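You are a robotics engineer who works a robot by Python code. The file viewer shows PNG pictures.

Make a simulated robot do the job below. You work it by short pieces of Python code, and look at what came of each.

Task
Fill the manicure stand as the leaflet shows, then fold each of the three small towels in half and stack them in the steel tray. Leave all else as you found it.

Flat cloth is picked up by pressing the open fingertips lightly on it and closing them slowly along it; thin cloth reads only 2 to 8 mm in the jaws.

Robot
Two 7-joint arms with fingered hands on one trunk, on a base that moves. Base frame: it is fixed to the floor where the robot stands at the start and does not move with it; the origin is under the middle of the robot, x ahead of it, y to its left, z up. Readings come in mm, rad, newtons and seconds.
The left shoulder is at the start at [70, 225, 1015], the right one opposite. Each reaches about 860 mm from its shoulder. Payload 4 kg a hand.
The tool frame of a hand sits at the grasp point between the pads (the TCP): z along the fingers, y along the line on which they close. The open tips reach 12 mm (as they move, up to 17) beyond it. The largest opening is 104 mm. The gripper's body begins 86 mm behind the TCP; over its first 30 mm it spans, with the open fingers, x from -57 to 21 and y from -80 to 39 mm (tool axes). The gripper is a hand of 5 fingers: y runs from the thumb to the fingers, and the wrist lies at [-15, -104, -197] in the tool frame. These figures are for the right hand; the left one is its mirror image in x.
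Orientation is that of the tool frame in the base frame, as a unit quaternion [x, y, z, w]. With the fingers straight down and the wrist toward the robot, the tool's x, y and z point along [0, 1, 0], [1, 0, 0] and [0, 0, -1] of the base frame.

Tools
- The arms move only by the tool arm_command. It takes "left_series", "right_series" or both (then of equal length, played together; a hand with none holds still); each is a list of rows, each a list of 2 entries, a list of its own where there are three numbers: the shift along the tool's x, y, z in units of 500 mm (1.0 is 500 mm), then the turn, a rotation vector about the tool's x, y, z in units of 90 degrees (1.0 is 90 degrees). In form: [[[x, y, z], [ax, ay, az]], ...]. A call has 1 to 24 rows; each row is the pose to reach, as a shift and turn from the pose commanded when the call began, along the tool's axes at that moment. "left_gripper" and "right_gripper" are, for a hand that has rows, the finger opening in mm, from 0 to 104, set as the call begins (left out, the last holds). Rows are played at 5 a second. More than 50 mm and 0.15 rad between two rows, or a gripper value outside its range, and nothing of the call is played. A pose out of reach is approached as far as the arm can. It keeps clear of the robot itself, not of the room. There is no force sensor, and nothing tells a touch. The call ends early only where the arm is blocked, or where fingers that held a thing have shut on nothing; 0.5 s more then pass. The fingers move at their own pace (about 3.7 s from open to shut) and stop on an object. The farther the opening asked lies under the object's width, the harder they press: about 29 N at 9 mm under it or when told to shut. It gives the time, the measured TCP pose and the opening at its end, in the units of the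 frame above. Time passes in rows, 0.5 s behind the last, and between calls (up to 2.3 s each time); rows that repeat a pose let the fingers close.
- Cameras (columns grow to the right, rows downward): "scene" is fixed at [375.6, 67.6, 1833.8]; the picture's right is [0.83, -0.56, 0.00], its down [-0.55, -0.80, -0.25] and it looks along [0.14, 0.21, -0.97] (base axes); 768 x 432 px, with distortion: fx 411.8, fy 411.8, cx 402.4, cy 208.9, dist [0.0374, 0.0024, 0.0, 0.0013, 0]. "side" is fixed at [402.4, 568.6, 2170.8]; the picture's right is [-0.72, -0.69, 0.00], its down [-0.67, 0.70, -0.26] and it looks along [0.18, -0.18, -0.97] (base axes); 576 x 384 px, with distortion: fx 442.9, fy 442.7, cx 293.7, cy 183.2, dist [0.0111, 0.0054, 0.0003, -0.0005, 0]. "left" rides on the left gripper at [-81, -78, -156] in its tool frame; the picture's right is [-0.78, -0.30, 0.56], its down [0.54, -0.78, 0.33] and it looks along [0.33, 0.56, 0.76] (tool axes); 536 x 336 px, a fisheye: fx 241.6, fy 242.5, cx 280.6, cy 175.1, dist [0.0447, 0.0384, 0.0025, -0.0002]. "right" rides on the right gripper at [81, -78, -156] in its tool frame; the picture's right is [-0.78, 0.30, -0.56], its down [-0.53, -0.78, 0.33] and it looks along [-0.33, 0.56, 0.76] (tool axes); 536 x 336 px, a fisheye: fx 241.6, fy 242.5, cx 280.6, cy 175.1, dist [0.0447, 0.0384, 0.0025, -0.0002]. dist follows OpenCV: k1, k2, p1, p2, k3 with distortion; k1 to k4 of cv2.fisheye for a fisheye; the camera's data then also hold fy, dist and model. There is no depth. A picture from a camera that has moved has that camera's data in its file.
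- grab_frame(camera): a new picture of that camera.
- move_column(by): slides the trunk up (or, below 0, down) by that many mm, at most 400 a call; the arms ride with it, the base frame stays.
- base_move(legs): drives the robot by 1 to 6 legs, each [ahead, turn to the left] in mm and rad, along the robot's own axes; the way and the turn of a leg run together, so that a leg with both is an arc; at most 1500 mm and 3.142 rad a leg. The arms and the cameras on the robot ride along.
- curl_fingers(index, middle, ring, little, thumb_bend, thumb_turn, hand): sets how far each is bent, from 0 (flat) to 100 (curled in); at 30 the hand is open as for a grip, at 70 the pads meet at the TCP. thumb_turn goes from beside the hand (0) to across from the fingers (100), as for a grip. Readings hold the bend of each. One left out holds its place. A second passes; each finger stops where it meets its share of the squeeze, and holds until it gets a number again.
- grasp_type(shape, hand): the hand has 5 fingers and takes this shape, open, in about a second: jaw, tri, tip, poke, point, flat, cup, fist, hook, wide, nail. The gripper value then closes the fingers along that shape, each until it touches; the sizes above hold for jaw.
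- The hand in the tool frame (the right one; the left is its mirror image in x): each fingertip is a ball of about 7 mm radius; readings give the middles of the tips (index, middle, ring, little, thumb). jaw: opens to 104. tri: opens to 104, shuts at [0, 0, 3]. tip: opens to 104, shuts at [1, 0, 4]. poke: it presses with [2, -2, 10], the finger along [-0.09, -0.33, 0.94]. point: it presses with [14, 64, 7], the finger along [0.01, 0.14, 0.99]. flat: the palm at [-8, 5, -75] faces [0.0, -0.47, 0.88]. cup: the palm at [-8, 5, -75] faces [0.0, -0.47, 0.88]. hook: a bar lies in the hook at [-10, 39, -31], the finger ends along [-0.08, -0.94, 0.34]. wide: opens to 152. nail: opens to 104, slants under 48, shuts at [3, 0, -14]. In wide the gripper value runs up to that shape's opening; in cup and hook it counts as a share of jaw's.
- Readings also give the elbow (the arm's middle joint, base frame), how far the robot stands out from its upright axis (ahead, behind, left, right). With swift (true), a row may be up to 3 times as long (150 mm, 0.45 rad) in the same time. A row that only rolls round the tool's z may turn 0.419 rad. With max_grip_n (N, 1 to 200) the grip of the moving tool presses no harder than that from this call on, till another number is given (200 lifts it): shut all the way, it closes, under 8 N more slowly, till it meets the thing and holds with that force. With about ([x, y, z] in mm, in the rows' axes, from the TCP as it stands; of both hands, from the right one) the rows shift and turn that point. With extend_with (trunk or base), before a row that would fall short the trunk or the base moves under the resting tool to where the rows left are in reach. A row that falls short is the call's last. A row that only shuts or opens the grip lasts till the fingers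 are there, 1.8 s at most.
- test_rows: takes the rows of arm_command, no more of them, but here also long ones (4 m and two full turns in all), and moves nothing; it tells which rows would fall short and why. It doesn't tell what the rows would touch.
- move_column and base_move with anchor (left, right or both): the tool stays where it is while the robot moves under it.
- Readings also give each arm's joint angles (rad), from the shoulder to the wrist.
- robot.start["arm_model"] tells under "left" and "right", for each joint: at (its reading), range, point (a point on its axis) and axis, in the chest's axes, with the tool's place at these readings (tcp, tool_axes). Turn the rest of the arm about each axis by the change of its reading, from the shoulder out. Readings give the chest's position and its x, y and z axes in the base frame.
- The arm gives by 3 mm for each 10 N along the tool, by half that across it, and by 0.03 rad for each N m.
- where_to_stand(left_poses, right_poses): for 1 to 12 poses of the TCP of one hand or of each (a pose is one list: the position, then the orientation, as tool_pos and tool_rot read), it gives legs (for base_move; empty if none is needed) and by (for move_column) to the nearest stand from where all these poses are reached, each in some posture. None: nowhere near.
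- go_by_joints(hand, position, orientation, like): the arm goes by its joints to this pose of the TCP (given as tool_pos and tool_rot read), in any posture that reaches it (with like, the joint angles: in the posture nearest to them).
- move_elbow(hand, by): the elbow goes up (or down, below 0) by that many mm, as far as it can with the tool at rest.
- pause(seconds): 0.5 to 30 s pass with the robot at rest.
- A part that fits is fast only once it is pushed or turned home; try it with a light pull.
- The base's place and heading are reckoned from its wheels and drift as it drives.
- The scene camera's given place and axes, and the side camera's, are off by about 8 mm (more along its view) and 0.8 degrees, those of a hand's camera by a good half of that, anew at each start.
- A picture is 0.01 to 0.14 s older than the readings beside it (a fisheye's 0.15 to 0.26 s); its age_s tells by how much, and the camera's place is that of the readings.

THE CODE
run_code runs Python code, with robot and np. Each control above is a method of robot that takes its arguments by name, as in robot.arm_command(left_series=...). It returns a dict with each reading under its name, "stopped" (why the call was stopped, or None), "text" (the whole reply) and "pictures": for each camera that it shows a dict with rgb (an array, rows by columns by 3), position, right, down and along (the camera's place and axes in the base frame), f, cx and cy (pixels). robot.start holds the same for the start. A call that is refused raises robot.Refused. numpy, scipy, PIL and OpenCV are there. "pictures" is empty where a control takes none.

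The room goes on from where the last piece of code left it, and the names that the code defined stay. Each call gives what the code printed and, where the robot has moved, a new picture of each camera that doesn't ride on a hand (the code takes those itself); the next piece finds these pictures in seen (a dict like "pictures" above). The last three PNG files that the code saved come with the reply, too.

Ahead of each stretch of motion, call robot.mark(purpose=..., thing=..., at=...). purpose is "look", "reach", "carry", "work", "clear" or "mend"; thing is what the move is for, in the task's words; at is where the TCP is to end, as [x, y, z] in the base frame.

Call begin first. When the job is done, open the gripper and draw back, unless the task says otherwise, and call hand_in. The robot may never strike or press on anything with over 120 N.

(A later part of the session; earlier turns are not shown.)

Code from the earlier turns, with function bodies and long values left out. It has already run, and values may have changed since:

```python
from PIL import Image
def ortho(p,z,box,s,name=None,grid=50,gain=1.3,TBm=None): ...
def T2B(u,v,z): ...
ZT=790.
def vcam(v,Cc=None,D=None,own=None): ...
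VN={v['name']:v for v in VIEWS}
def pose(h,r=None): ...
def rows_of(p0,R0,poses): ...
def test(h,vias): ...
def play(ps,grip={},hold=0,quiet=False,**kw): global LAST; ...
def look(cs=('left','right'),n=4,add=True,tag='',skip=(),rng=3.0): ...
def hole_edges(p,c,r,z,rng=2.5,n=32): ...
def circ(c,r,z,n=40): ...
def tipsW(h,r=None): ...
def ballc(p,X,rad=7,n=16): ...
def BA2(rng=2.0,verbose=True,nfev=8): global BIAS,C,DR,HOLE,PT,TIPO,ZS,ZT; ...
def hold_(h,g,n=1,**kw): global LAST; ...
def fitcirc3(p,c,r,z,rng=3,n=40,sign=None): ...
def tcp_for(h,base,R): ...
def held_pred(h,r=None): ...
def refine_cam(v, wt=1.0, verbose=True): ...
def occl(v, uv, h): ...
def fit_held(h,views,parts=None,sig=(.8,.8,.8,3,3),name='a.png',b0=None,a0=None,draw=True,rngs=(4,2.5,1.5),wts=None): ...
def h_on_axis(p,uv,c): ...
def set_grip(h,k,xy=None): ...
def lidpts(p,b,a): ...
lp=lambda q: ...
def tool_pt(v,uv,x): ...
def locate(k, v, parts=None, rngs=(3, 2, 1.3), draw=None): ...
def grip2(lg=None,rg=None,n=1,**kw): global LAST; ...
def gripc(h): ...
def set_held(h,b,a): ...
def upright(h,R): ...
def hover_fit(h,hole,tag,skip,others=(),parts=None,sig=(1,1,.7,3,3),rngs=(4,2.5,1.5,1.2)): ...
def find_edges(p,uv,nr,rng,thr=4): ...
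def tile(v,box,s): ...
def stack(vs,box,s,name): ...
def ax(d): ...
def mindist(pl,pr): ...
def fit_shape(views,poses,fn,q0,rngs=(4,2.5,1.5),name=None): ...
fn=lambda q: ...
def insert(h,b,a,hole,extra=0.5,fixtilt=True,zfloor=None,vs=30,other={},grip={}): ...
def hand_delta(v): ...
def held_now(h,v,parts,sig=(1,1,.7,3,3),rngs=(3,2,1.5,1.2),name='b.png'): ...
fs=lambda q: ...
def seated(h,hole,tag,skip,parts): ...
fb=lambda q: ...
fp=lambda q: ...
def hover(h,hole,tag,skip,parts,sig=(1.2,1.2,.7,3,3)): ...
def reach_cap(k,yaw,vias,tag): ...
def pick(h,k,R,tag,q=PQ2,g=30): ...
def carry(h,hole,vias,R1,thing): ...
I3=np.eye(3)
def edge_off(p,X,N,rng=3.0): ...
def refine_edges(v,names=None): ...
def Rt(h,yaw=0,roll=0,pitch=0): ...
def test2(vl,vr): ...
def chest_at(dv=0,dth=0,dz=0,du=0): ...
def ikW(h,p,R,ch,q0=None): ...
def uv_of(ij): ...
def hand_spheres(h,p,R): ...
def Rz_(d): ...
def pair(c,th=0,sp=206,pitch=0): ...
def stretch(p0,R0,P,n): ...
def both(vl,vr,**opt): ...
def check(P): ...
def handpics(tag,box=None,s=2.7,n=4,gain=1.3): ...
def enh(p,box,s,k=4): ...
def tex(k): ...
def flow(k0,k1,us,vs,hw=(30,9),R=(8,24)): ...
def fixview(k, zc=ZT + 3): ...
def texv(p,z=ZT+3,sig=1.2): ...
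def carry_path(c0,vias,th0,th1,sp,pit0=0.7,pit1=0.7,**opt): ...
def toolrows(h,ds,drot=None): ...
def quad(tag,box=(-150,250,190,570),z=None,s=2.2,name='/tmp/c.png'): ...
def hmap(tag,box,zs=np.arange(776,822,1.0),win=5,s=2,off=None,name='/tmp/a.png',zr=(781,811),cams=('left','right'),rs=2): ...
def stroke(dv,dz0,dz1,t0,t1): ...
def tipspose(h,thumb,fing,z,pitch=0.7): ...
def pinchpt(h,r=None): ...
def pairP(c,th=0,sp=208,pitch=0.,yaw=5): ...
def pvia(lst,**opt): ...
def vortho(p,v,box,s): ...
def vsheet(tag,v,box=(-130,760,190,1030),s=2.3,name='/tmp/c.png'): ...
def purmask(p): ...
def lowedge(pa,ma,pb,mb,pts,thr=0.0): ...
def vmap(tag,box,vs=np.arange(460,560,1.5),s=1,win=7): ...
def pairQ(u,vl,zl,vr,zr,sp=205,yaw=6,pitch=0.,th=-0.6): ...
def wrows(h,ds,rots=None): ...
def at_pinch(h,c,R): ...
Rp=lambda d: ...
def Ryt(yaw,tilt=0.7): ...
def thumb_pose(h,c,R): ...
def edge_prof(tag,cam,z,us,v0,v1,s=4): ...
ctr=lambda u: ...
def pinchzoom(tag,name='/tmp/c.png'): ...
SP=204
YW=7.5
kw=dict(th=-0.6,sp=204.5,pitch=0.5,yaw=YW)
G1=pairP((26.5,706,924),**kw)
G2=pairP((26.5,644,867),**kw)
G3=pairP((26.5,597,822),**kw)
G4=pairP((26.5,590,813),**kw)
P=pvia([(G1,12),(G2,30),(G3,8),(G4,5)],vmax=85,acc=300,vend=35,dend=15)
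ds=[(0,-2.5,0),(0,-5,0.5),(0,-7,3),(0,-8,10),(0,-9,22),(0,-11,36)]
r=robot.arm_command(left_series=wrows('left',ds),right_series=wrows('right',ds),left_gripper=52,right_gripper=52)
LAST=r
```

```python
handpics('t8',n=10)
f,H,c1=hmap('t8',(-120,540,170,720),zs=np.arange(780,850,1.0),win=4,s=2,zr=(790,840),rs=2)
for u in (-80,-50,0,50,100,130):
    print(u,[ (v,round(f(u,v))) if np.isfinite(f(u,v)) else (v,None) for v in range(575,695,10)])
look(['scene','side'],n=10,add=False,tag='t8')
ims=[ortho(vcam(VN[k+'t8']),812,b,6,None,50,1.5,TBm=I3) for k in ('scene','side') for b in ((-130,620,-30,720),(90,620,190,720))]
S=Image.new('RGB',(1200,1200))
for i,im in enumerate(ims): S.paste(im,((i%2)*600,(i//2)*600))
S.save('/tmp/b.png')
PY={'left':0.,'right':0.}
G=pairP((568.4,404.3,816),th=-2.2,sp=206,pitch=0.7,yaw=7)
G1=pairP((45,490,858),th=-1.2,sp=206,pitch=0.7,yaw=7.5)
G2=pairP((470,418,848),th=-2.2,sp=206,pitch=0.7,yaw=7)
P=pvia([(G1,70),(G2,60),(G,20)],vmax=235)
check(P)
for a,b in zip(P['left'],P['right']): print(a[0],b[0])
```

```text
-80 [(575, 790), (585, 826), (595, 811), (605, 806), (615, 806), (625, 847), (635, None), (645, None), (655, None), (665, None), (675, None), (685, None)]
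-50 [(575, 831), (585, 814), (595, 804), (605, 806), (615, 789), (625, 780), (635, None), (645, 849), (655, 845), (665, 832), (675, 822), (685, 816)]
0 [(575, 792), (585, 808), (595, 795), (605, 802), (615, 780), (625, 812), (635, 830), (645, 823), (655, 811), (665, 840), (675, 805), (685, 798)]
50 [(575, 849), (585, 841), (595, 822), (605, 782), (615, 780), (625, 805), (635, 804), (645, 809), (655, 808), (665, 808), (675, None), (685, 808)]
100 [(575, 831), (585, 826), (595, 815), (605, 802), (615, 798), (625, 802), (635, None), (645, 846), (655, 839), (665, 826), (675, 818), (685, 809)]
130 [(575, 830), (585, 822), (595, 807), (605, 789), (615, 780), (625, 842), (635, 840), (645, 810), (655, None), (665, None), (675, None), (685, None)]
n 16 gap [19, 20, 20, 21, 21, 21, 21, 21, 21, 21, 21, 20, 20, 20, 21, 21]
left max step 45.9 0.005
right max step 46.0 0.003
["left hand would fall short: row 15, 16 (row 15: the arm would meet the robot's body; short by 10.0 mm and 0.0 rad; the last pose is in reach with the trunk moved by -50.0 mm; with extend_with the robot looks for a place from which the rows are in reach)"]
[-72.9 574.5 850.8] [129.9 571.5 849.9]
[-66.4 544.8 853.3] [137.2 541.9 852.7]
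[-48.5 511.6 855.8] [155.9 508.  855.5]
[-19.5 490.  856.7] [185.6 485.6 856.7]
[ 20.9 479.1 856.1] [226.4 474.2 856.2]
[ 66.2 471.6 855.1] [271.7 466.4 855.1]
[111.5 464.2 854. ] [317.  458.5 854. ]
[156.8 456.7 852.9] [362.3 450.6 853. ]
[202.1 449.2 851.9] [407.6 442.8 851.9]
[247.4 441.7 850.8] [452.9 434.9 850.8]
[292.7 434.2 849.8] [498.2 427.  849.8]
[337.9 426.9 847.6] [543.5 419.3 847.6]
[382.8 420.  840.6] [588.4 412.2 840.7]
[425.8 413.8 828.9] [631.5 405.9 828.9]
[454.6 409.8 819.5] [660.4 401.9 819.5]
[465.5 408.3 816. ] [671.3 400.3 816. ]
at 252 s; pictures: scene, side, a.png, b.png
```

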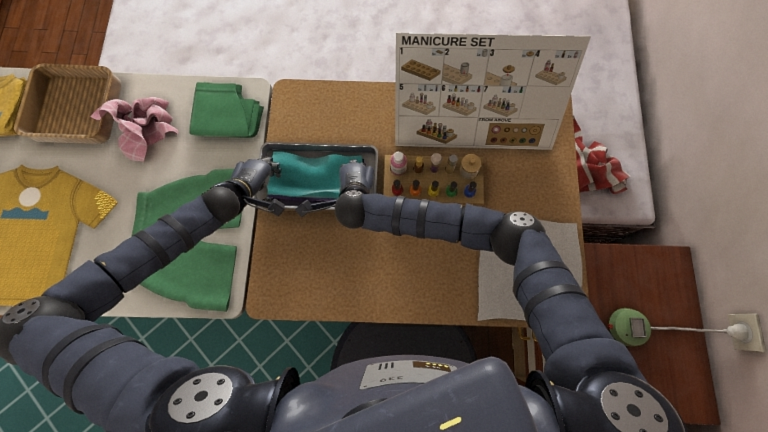

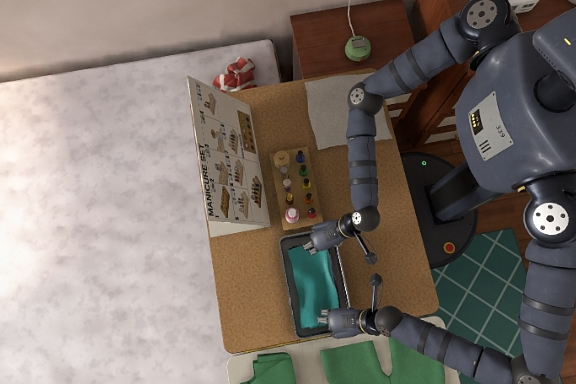

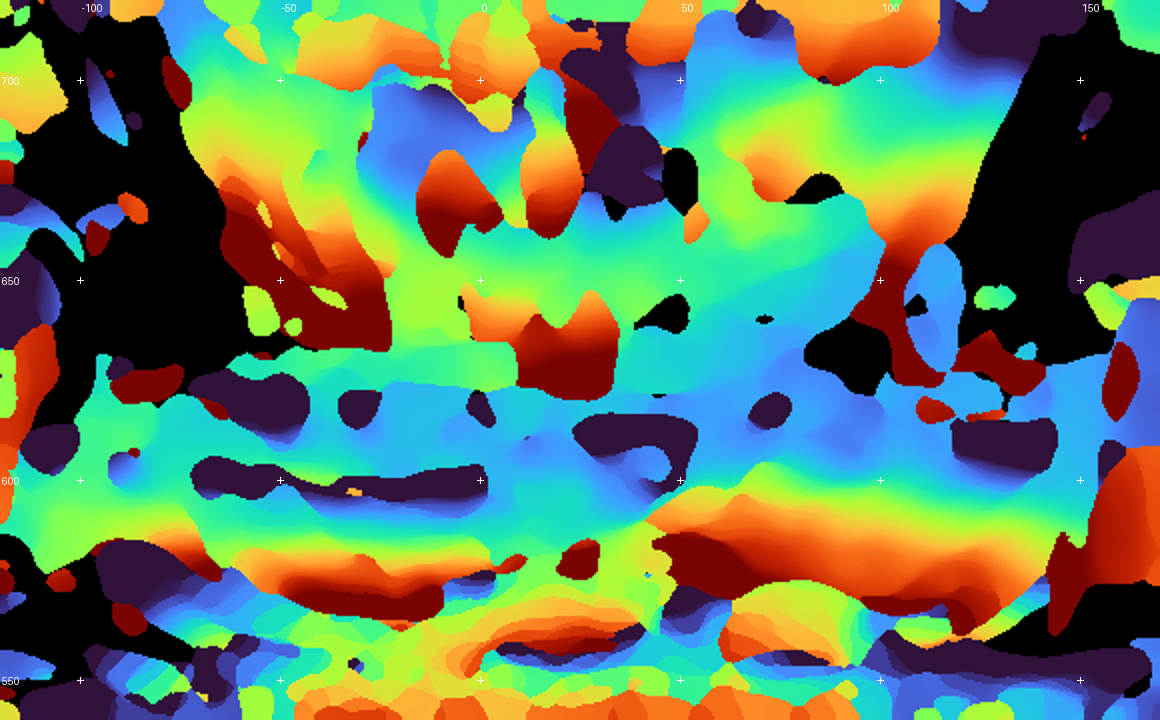

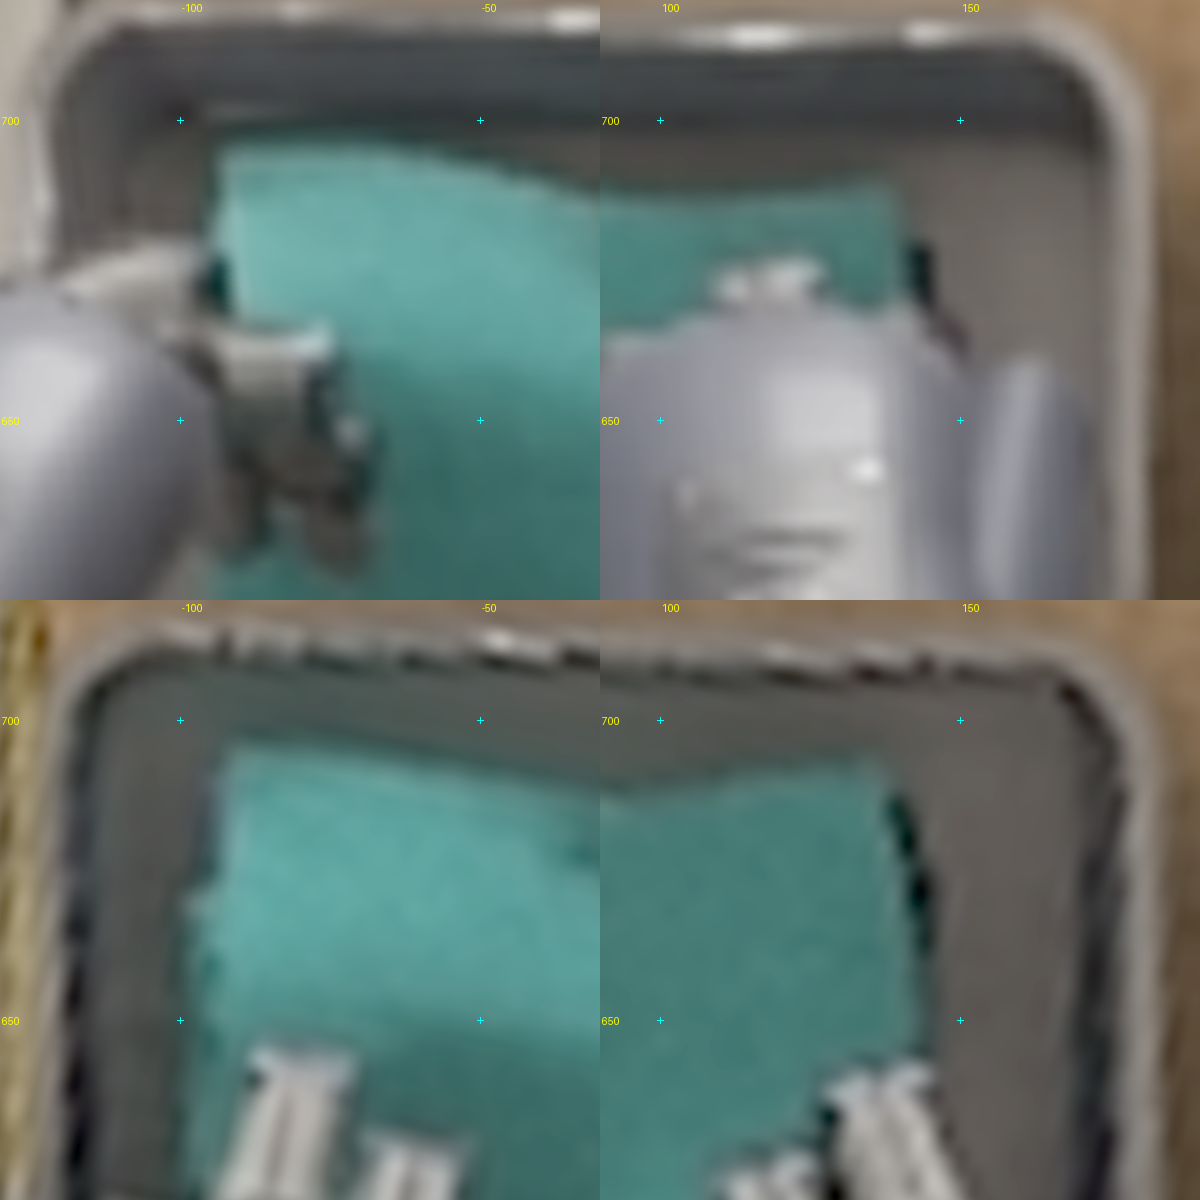

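```python
def pairY(c,th,sp,pitch,yl,yr):
    return {'left':pairP(c,th,sp,pitch,yl)['left'],'right':pairP(c,th,sp,pitch,yr)['right']}
for yl,yr in ((7,7),(10,4),(13,2),(16,0),(20,-3),(3,10),(0,13)):
    L=[pairY((45,490,858),-1.2,206,.7,7.5,7.5),pairY((300,445,852),-2,206,.7,yl,yr),pairY((470,418,848),-2.2,206,.7,yl,yr),pairY((568.4,404.3,816),-2.2,206,.7,yl,yr),pairY((568.4,404.3,793),-2.2,206,.7,yl,yr),pairY((566,404,825),-2.2,205,.7,yl,yr),pairY((555,435,935),-2.2,204,.7,yl,yr),pairY((300,460,960),-2.2,204,.7,yl,yr)]
    a={h+'_series':rows_of(*pose(h),[g[h] for g in L]) for h in ('left','right')}
    print(yl,yr,mindist([g['left'] for g in L],[g['right'] for g in L]),[l[:260] for l in robot.test_rows(**a)['text'].split('\n') if 'fingertips' not in l])
print(LAST['left_joint angles'],LAST['left_elbow'],LAST['right_joint angles'])
```

```text
7 7 [22 21 21 21 21 20 19 19] ["left hand would fall short: row 4, 5 (row 4: the arm would meet the robot's body; short by 22.0 mm and 0.0 rad; the last pose is in reach with the trunk moved by 100.0 mm; with extend_with the robot looks for a place from which the rows are in reach)"]
10 4 [22 21 21 21 21 20 19 19] ["left hand would fall short: row 5 (row 5: the arm would meet the robot's body; short by 9.0 mm and 0.0 rad; the last pose is in reach with the trunk moved by 100.0 mm; with extend_with the robot looks for a place from which the rows are in reach)"]
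13 2 [22 24 24 24 24 23 22 22] ['every row is in reach']
16 0 [22 28 28 28 28 27 26 26] ['every row is in reach']
20 -3 [22 34 34 34 34 33 32 32] ['every row is in reach']
3 10 [22 20 20 20 20 19 18 18] ["left hand would fall short: row 4, 5, 6 (row 4: the arm would meet the robot's body; short by 12.0 mm and 0.0 rad; the last pose is in reach with the trunk moved by 100.0 mm; with extend_with the robot looks for a place from which the rows are in reach)"]
0 13 [22 22 22 22 22 21 20 20] ["left hand would fall short: row 4, 5, 6 (row 4: the arm would meet the robot's body; short by 23.0 mm and 0.0 rad; the last pose is in reach with the trunk moved by 100.0 mm; with extend_with the robot looks for a place from which the rows are in reach)"]
[0.723, 1.162, -1.34, 1.749, 0.552, -0.585, 0.911] [-59.0, 356.0, 1195.0] [0.904, -0.049, -1.583, 1.307, 0.264, -1.293, 1.44]
at 252 s; pictures: scene, side
```

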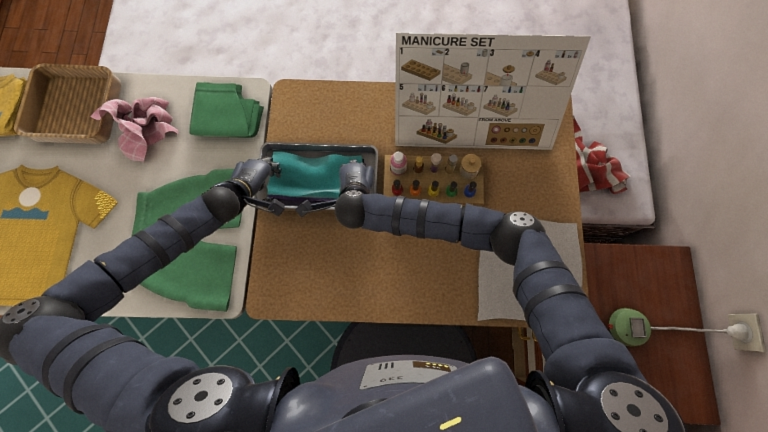

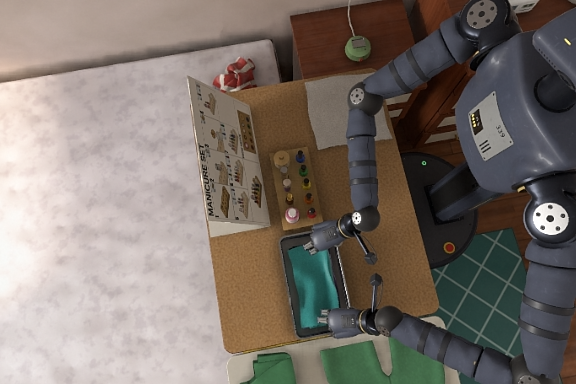

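```python
YL,YR=14.5,1.5
G=pairY((568.9,404.3,816),-2.2,204,0.7,YL,YR)
G1=pairY((45,490,858),-1.2,205,0.7,9,6)
G2=pairY((470,418,848),-2.2,204,0.7,YL,YR)
P=pvia([(G1,70),(G2,60),(G,20)],vmax=235)
Gd=pairY((568.9,404.3,790),-2.2,204,0.7,YL,YR); Gu=pairY((566,408,830),-2.2,204,0.7,YL,YR); Gv=pairY((555,435,935),-2.2,203,.7,YL,YR)
check({h:P[h]+[Gd[h],Gu[h],Gv[h]] for h in P})
```

```text
n 19 gap [19, 19, 20, 21, 21, 21, 22, 22, 23, 23, 24, 24, 25, 25, 25, 25, 25, 25, 24]
left max step 108.9 0.016
right max step 109.0 0.014
['every row is in reach']
at 252 s; pictures: scene, side
```

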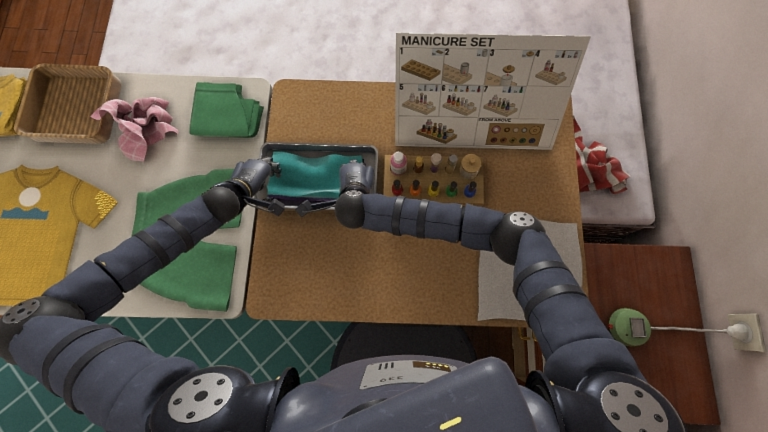

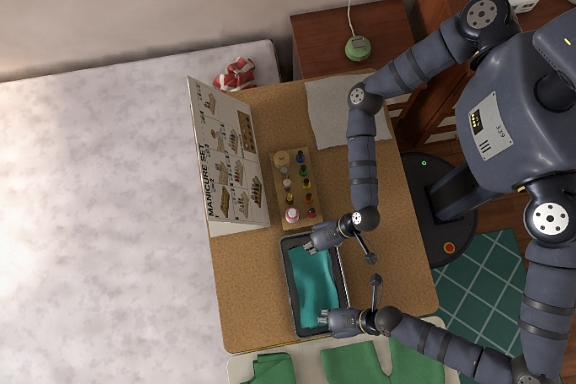

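```python
robot.mark(purpose='reach',thing='white towel',at=T2B(671,400,794).tolist())
play(P)
handpics('w1')
quad('w1',box=(415,250,725,570),z=ZT+3,s=2.2)
```

```text
rows 16 t 256.9 stopped None chest [ 269.9   87.5 1304.3]
left [467.9 408.3 817.9] err [0.9 0.1 1.9] rot err deg [-0.1, -0.1, -0.11] w 52.7 tips [[-9.0, 32.8, 3.6], [9.5, 33.3, 4.0], [-0.5, -34.7, 2.0]] q [0.56, -0.16, -1.65, 1.47, -0.08, -1.45, 1.4]
right [670.3 402.7 816.6] err [-0.5  2.3  0.6] rot err deg [0.31, -0.14, 0.09] w 52.4 tips [[8.4, 33.0, 3.8], [-7.8, 33.6, 3.6], [0.3, -34.5, 2.7]] q [0.71, 1.5, -1.86, 2.02, -0.45, -0.59, 1.99]
["left joints allow a turn about the tool's z of: [1.396, 0.0]", "right joints allow a turn about the tool's z of: [2.443, -0.349]"]
at 257 s; pictures: scene, side, a.png, b.png, c.png
```

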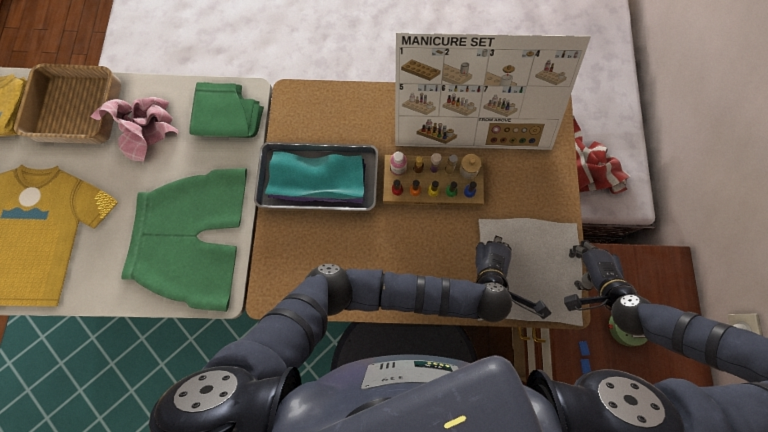

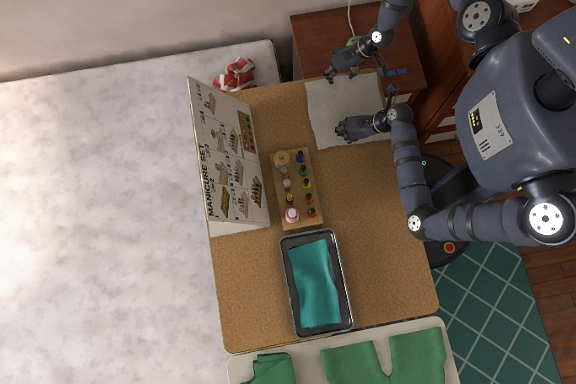

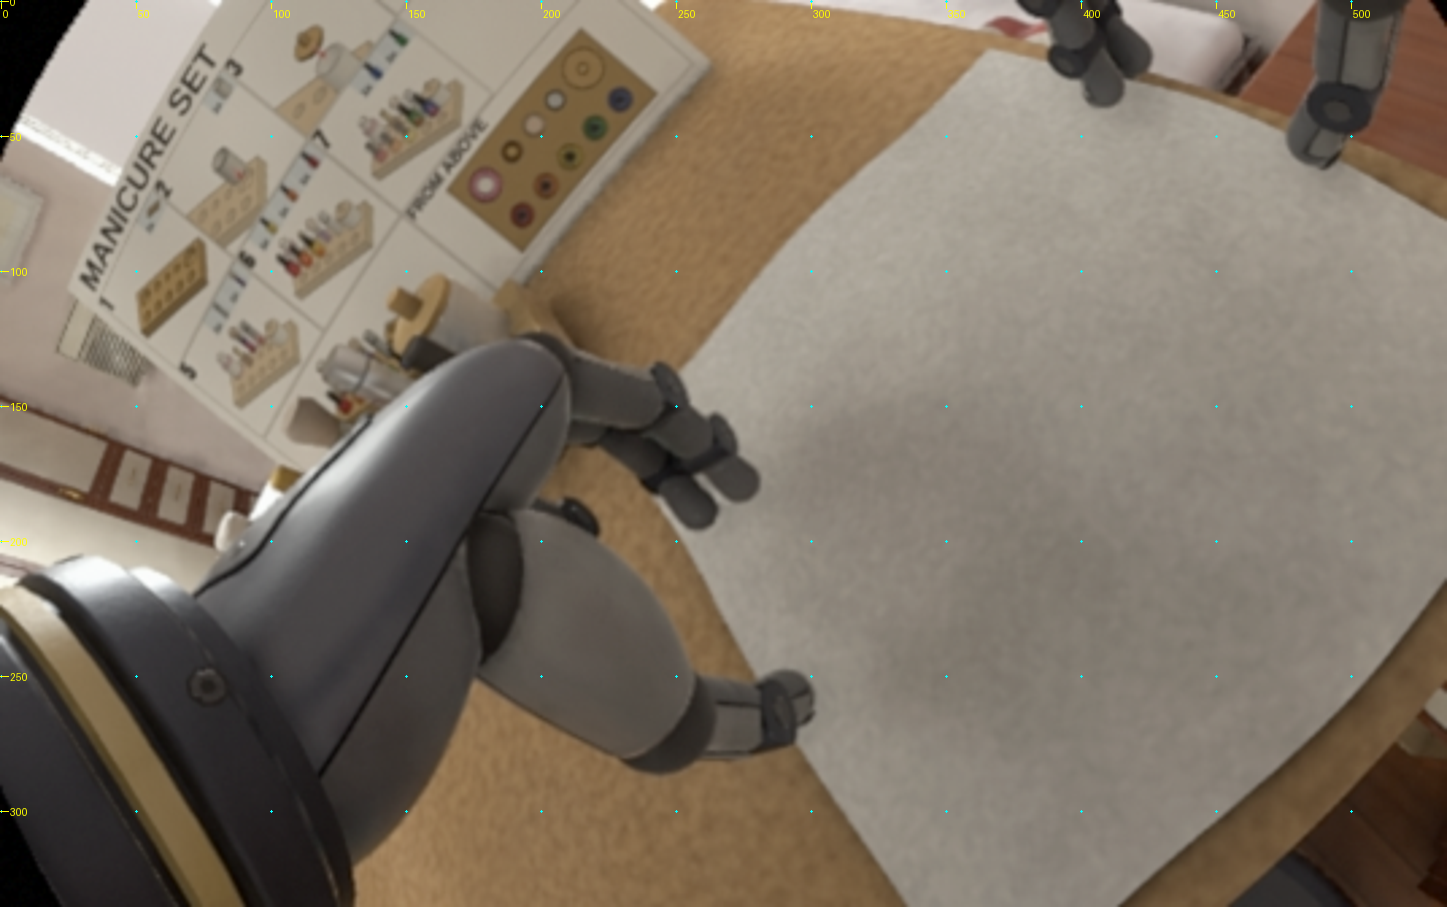

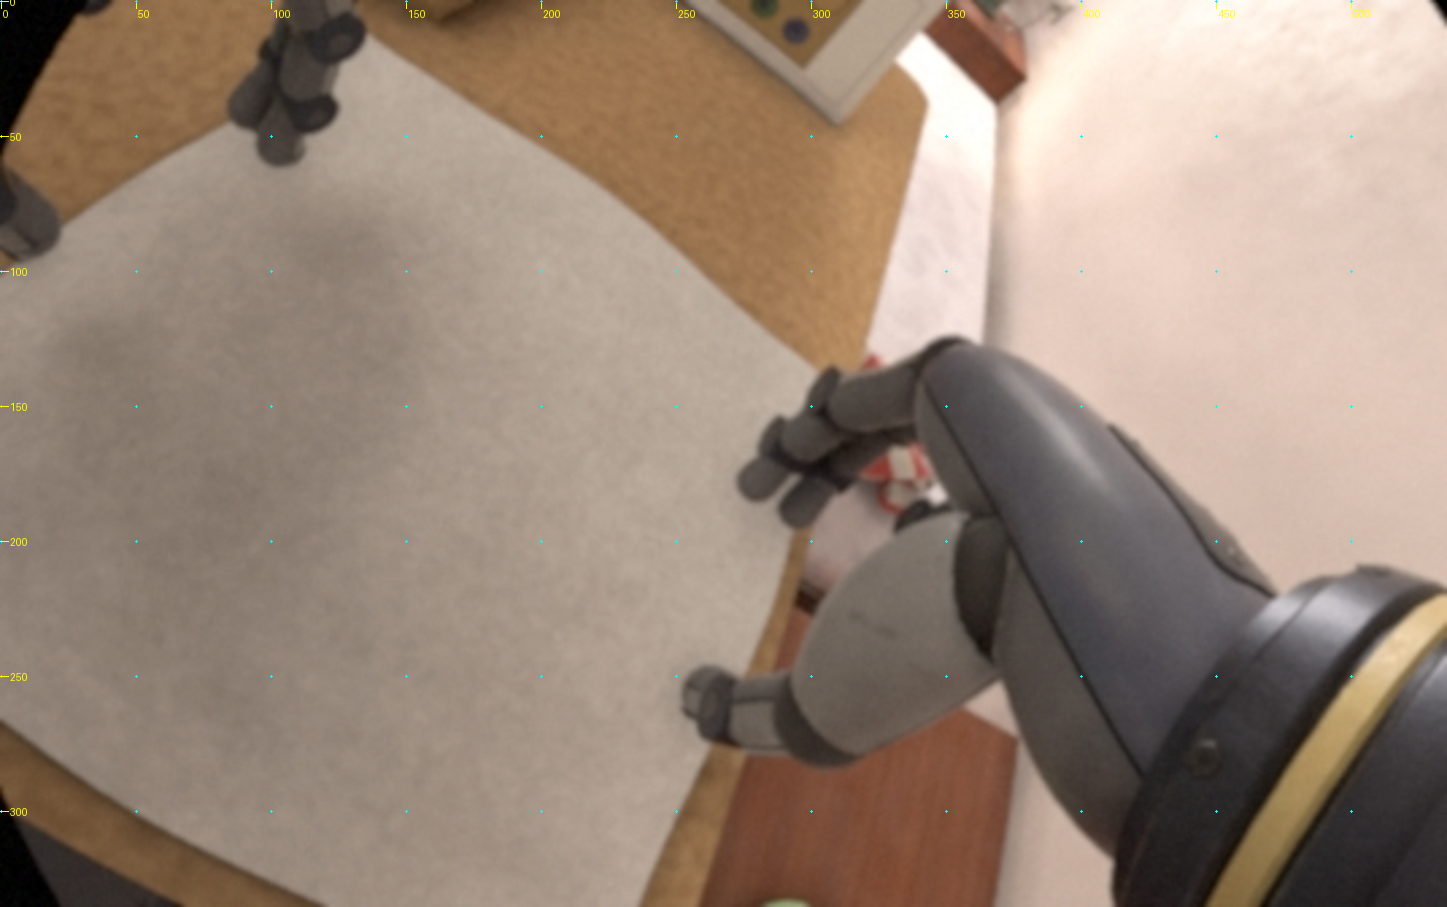

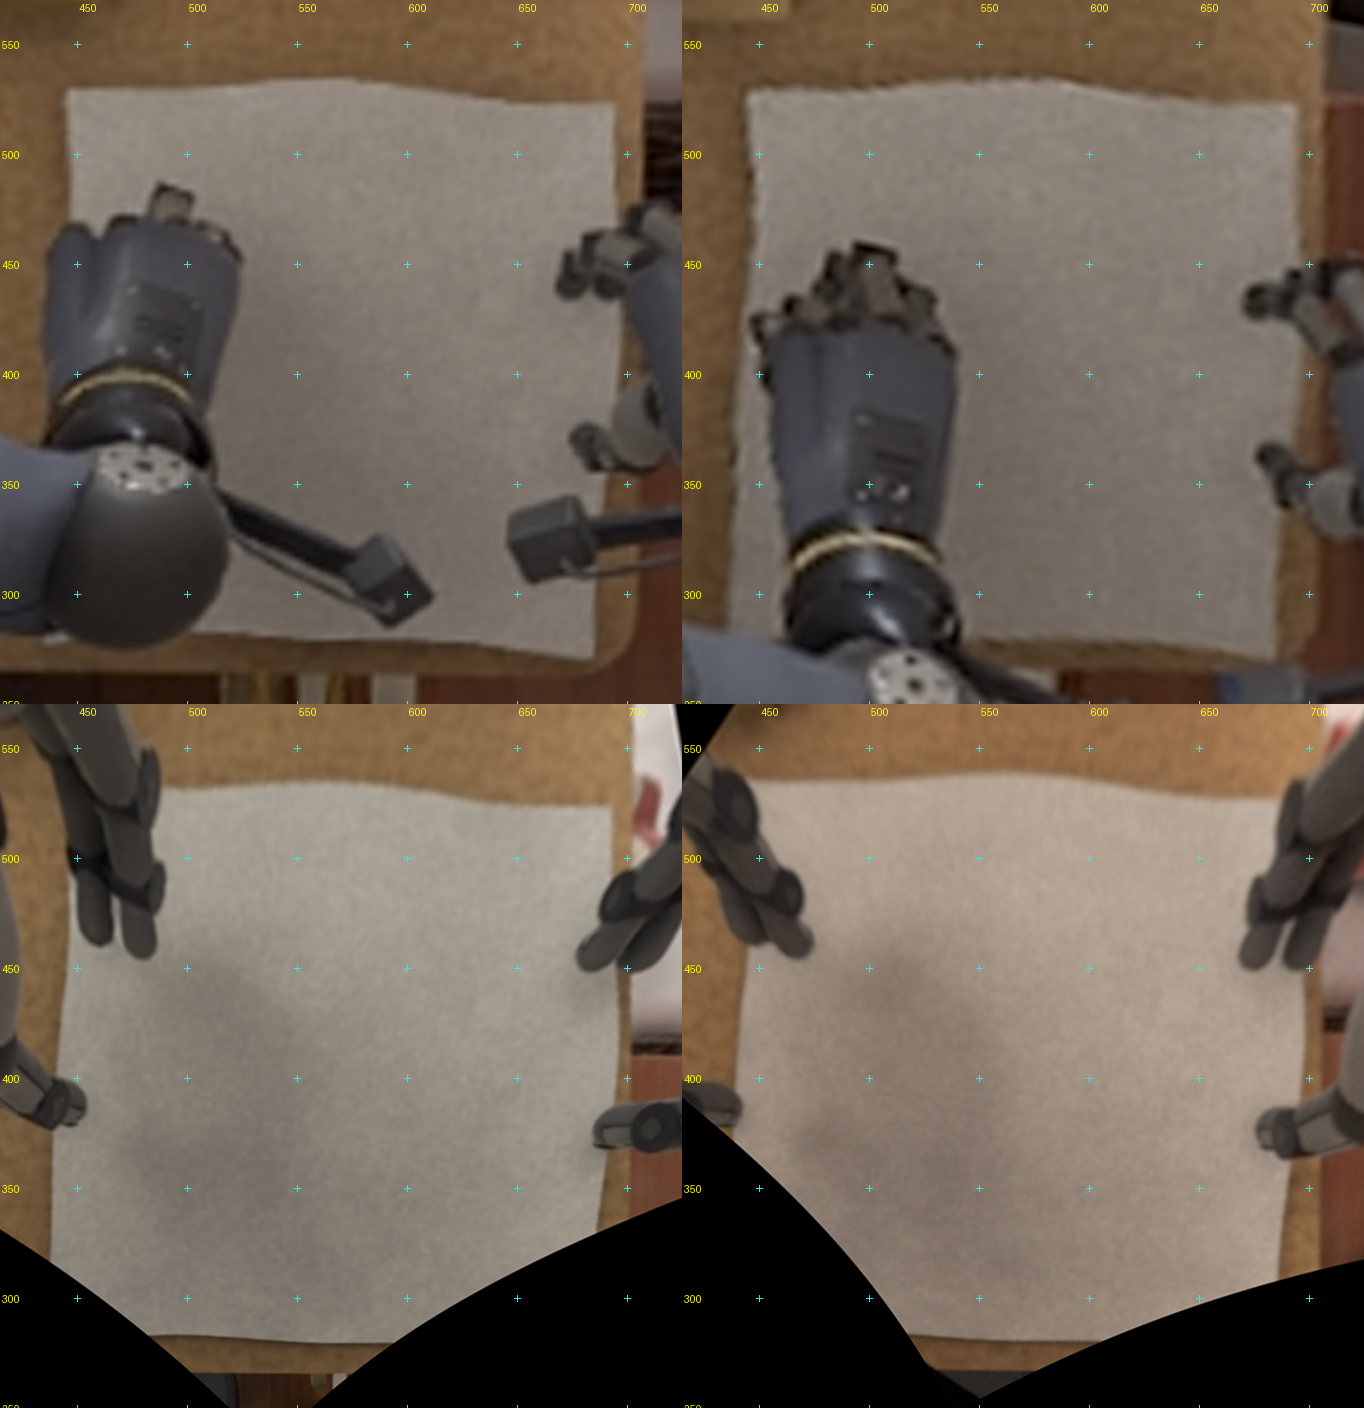

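```python
handpics('w1',n=10)
f,H,c1=hmap('w1',(480,270,680,580),zs=np.arange(770,800,0.5),win=6,s=2,zr=(774,790),rs=1.5 and 2,name='/tmp/a.png')
print('white',[round(f(u,v),1) for u,v in ((560,320),(560,400),(560,480),(560,515),(520,450),(620,450))],'table',[round(f(u,v),1) for u,v in ((560,555),(600,555),(530,555))])
f,H,c1=hmap('t1',(200,270,400,580),zs=np.arange(770,800,0.5),win=6,s=2,zr=(774,790),rs=2,name='/tmp/b.png')
print('teal',[round(f(u,v),1) for u,v in ((290,320),(290,400),(290,480),(290,515),(250,450),(340,450))],'table',[round(f(u,v),1) for u,v in ((290,550),(330,548),(260,550))])
look(['scene','side'],n=8,add=False,tag='w1')
ims=[ortho(vcam(VN[k+'w1']),812,(-150,510,210,730),2.6,None,50,1.2,TBm=I3) for k in ('scene','side')]
S=Image.new('RGB',(ims[0].size[0]*2,ims[0].size[1])); S.paste(ims[0],(0,0)); S.paste(ims[1],(ims[0].size[0],0)); S.save('/tmp/c.png')
```

```text
white [784.3, nan, nan, nan, nan, nan] table [nan, 770.0, nan]
teal [779.1, 779.8, nan, nan, nan, 776.6] table [nan, nan, nan]
at 257 s; pictures: a.png, b.png, c.png
```

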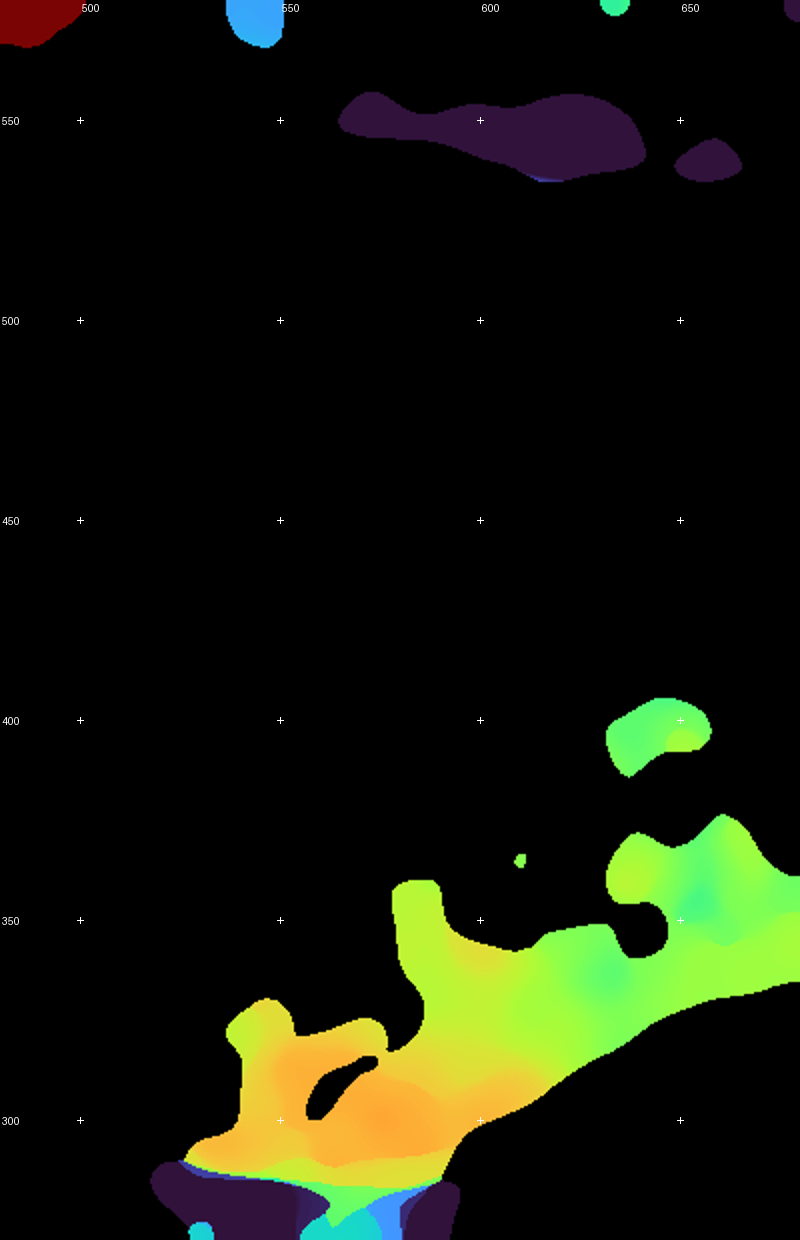

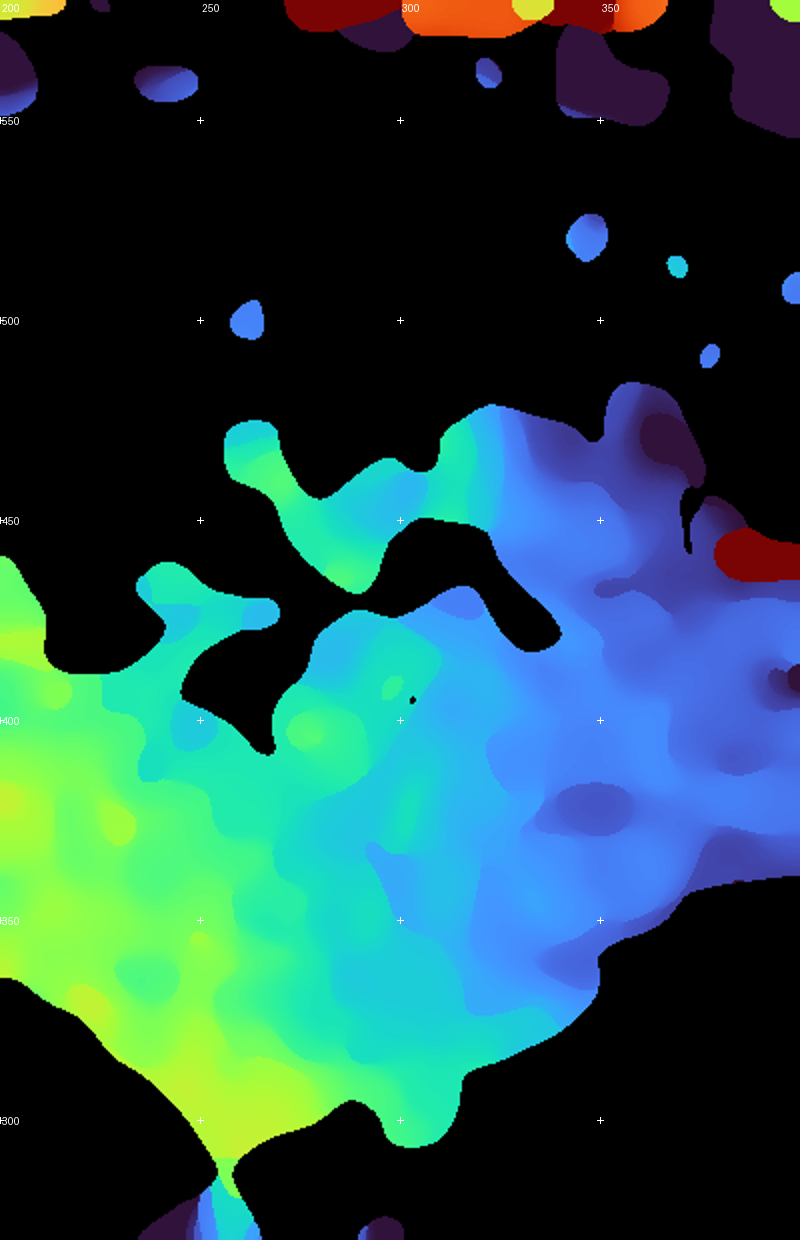

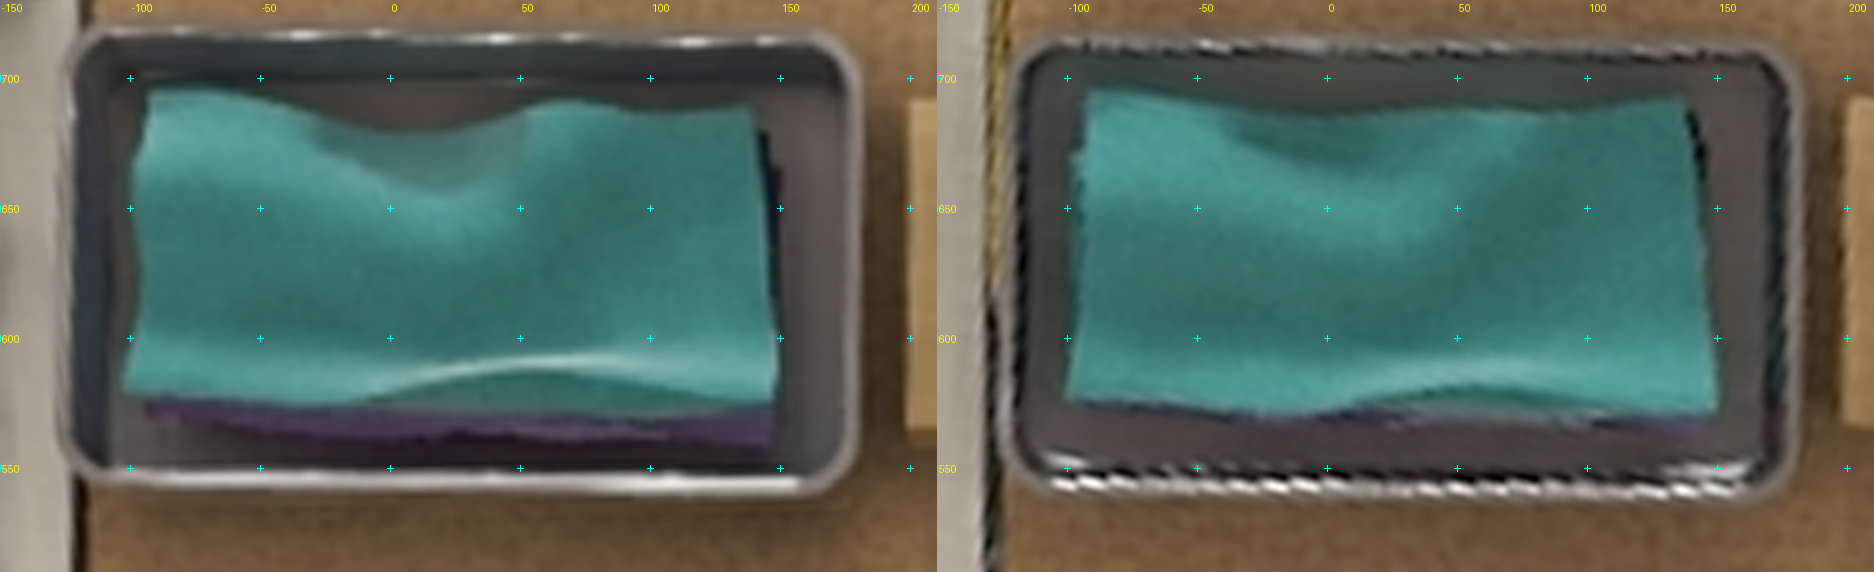

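```python
G=pairY((568.9,406.2,793.4),-1.7,204,0.7,YL+0.5,YR-0.5)
G['left'][0][2]+=0.7; G['right'][0][2]+=0.0
P=pvia([G],vmax=90,vend=30,dend=8)
check(P)
play(P)
handpics('w2')
```

```text
n 3 gap [25, 25, 25]
left max step 10.5 0.001
right max step 10.2 0.003
['every row is in reach']
rows 3 t 257.9 stopped None chest [ 269.1   86.8 1304.8]
left [466.4 409.6 794.8] err [-0.5  0.4  0.7] rot err deg [-0.08, -0.22, -0.01] w 52.4 tips [[-9.0, 32.8, 3.6], [9.5, 33.3, 4.0], [-0.5, -34.7, 2.0]] q [0.56, -0.16, -1.69, 1.4, -0.07, -1.38, 1.45]
right [670.9 402.4 795.2] err [-0.  -0.8  1.8] rot err deg [-0.08, -0.03, 0.09] w 52.4 tips [[9.0, 33.0, 4.0], [-7.8, 33.6, 3.6], [0.3, -34.5, 2.7]] q [0.68, 1.44, -1.87, 1.96, -0.5, -0.59, 2.05]
["left joints allow a turn about the tool's z of: [1.396, 0.0]", "right joints allow a turn about the tool's z of: [2.443, -0.349]"]
at 258 s; pictures: scene, side, a.png, b.png
```

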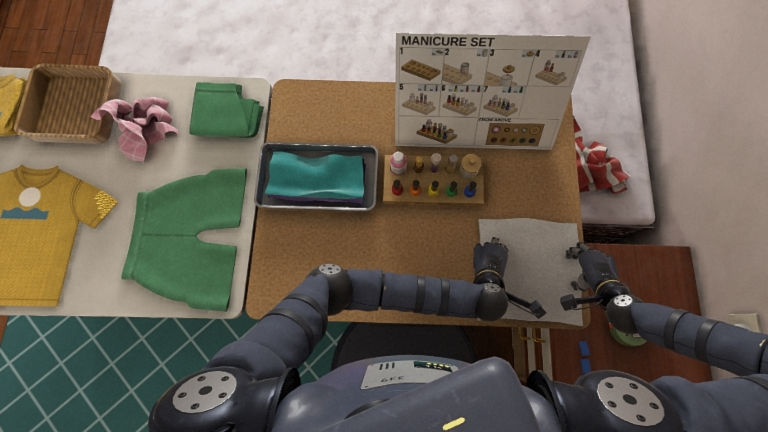

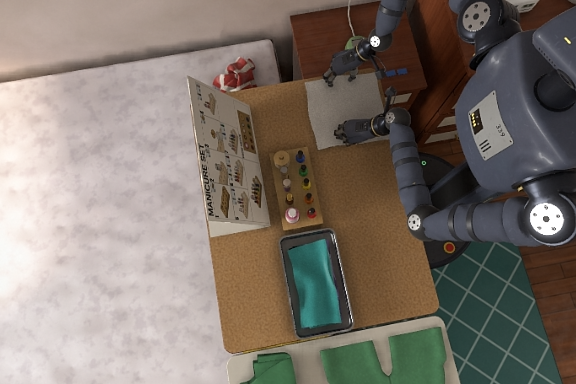

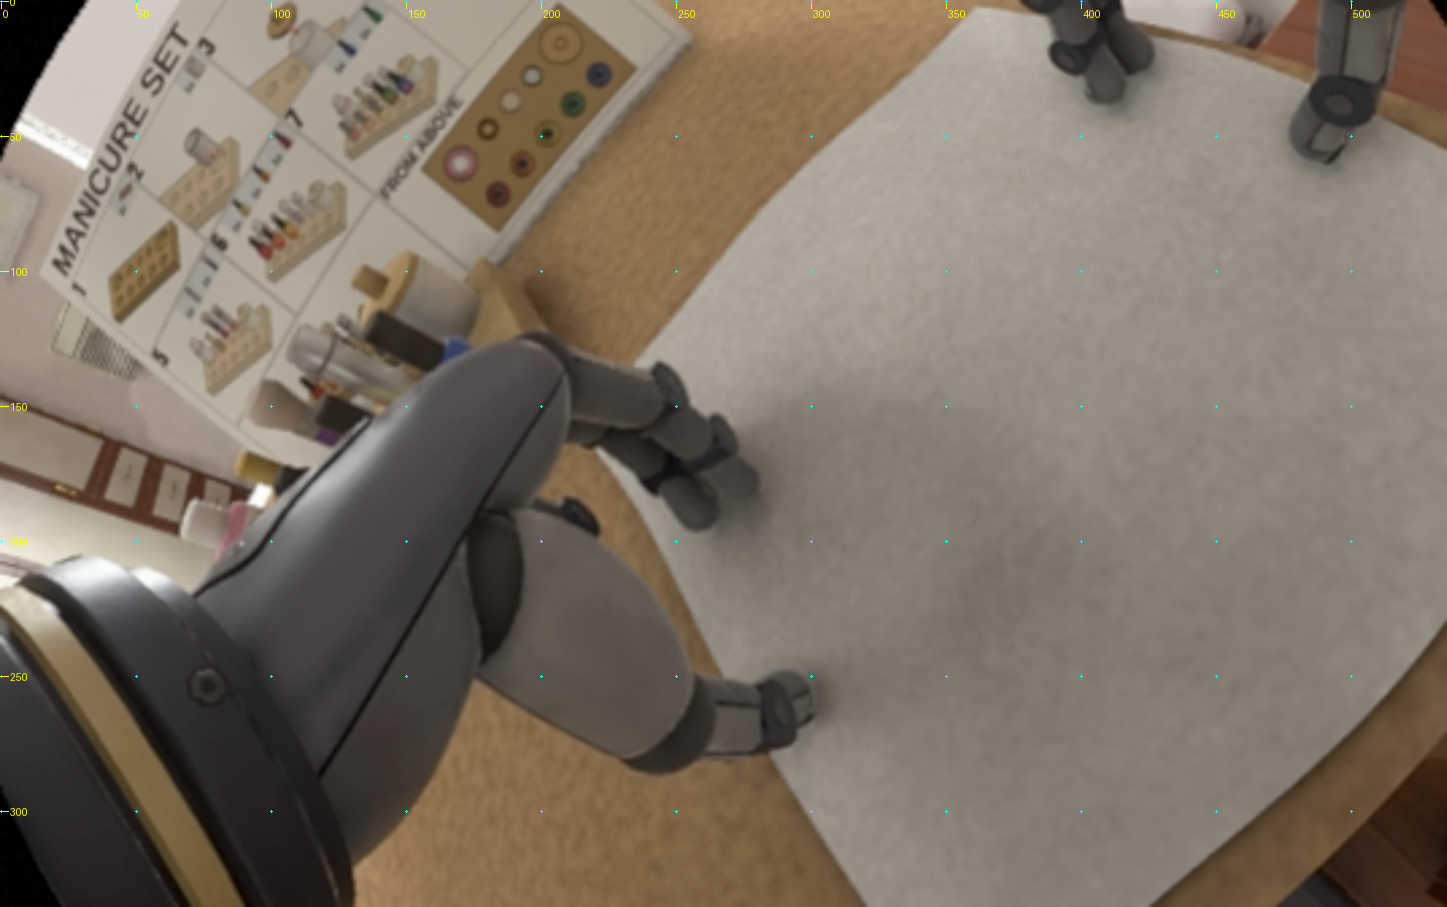

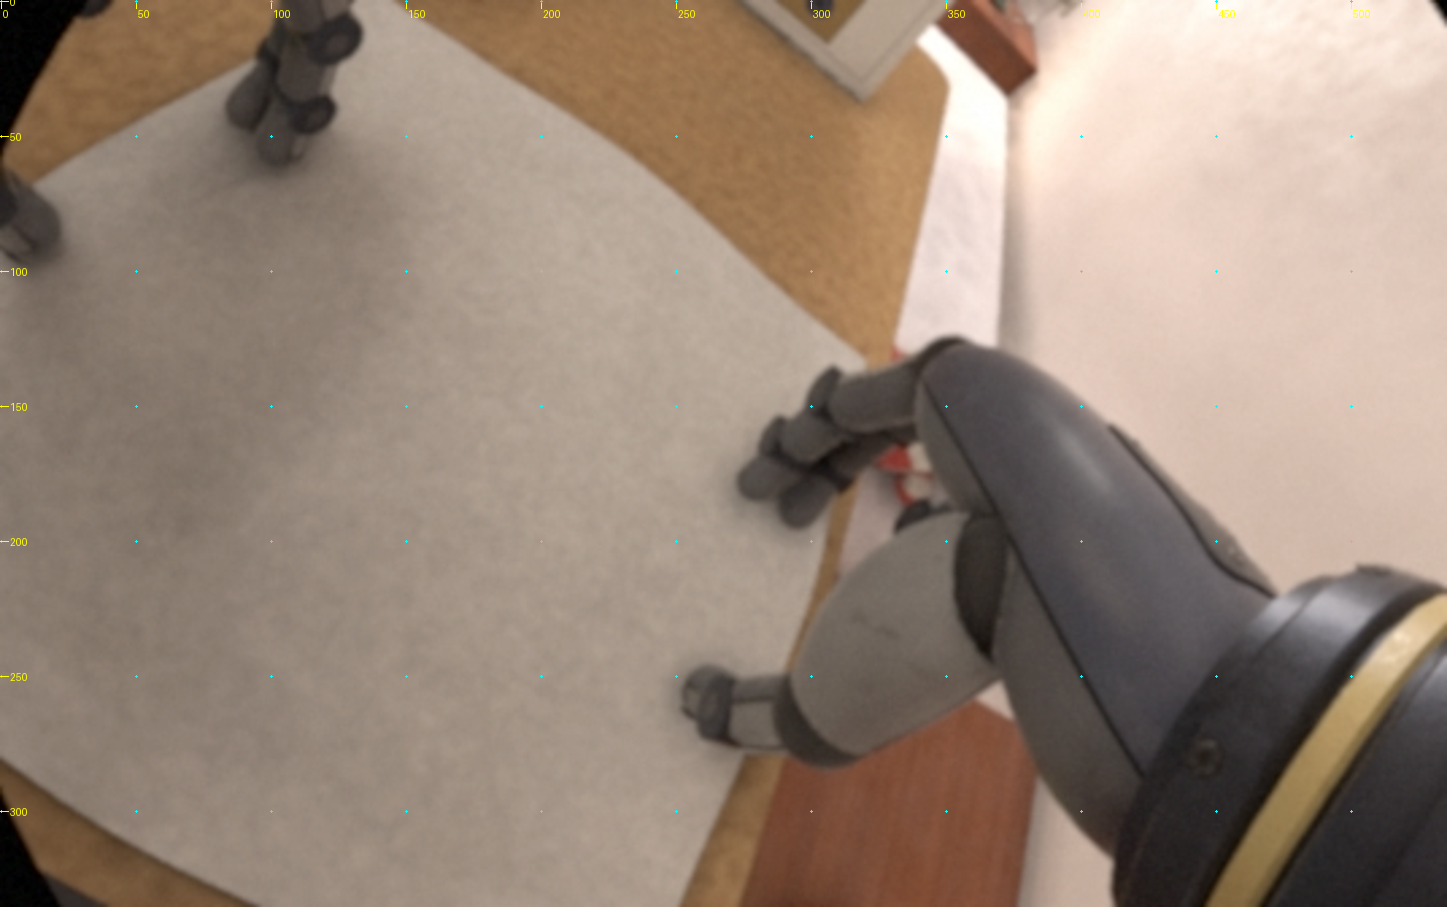

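```python
robot.mark(purpose='work',thing='white towel',at=T2B(671,402,794).tolist())
r=robot.arm_command(left_series=wrows('left',[(0,0,-.6)]*3),right_series=wrows('right',[(0,0,-.2)]*3),left_gripper=0,right_gripper=0,max_grip_n=7.9); LAST=r
for h in ('left','right'): print(r['time'],r['stopped'],pose(h)[0],r[h+'_width'],[r[h+'_fingertips'][i] for i in (0,1,4)])
handpics('w3')
```

```text
261.4 None [466.6 409.8 793.9] 2.8 [[-7.8, -1.6, 2.5], [8.9, 0.0, 0.9], [0.4, -12.0, 1.8]]
261.4 None [669.8 402.2 794.5] 4.7 [[7.8, -2.0, 1.5], [-8.2, -1.2, 3.0], [0.7, -19.3, 1.7]]
at 261 s; pictures: scene, side, a.png, b.png
```

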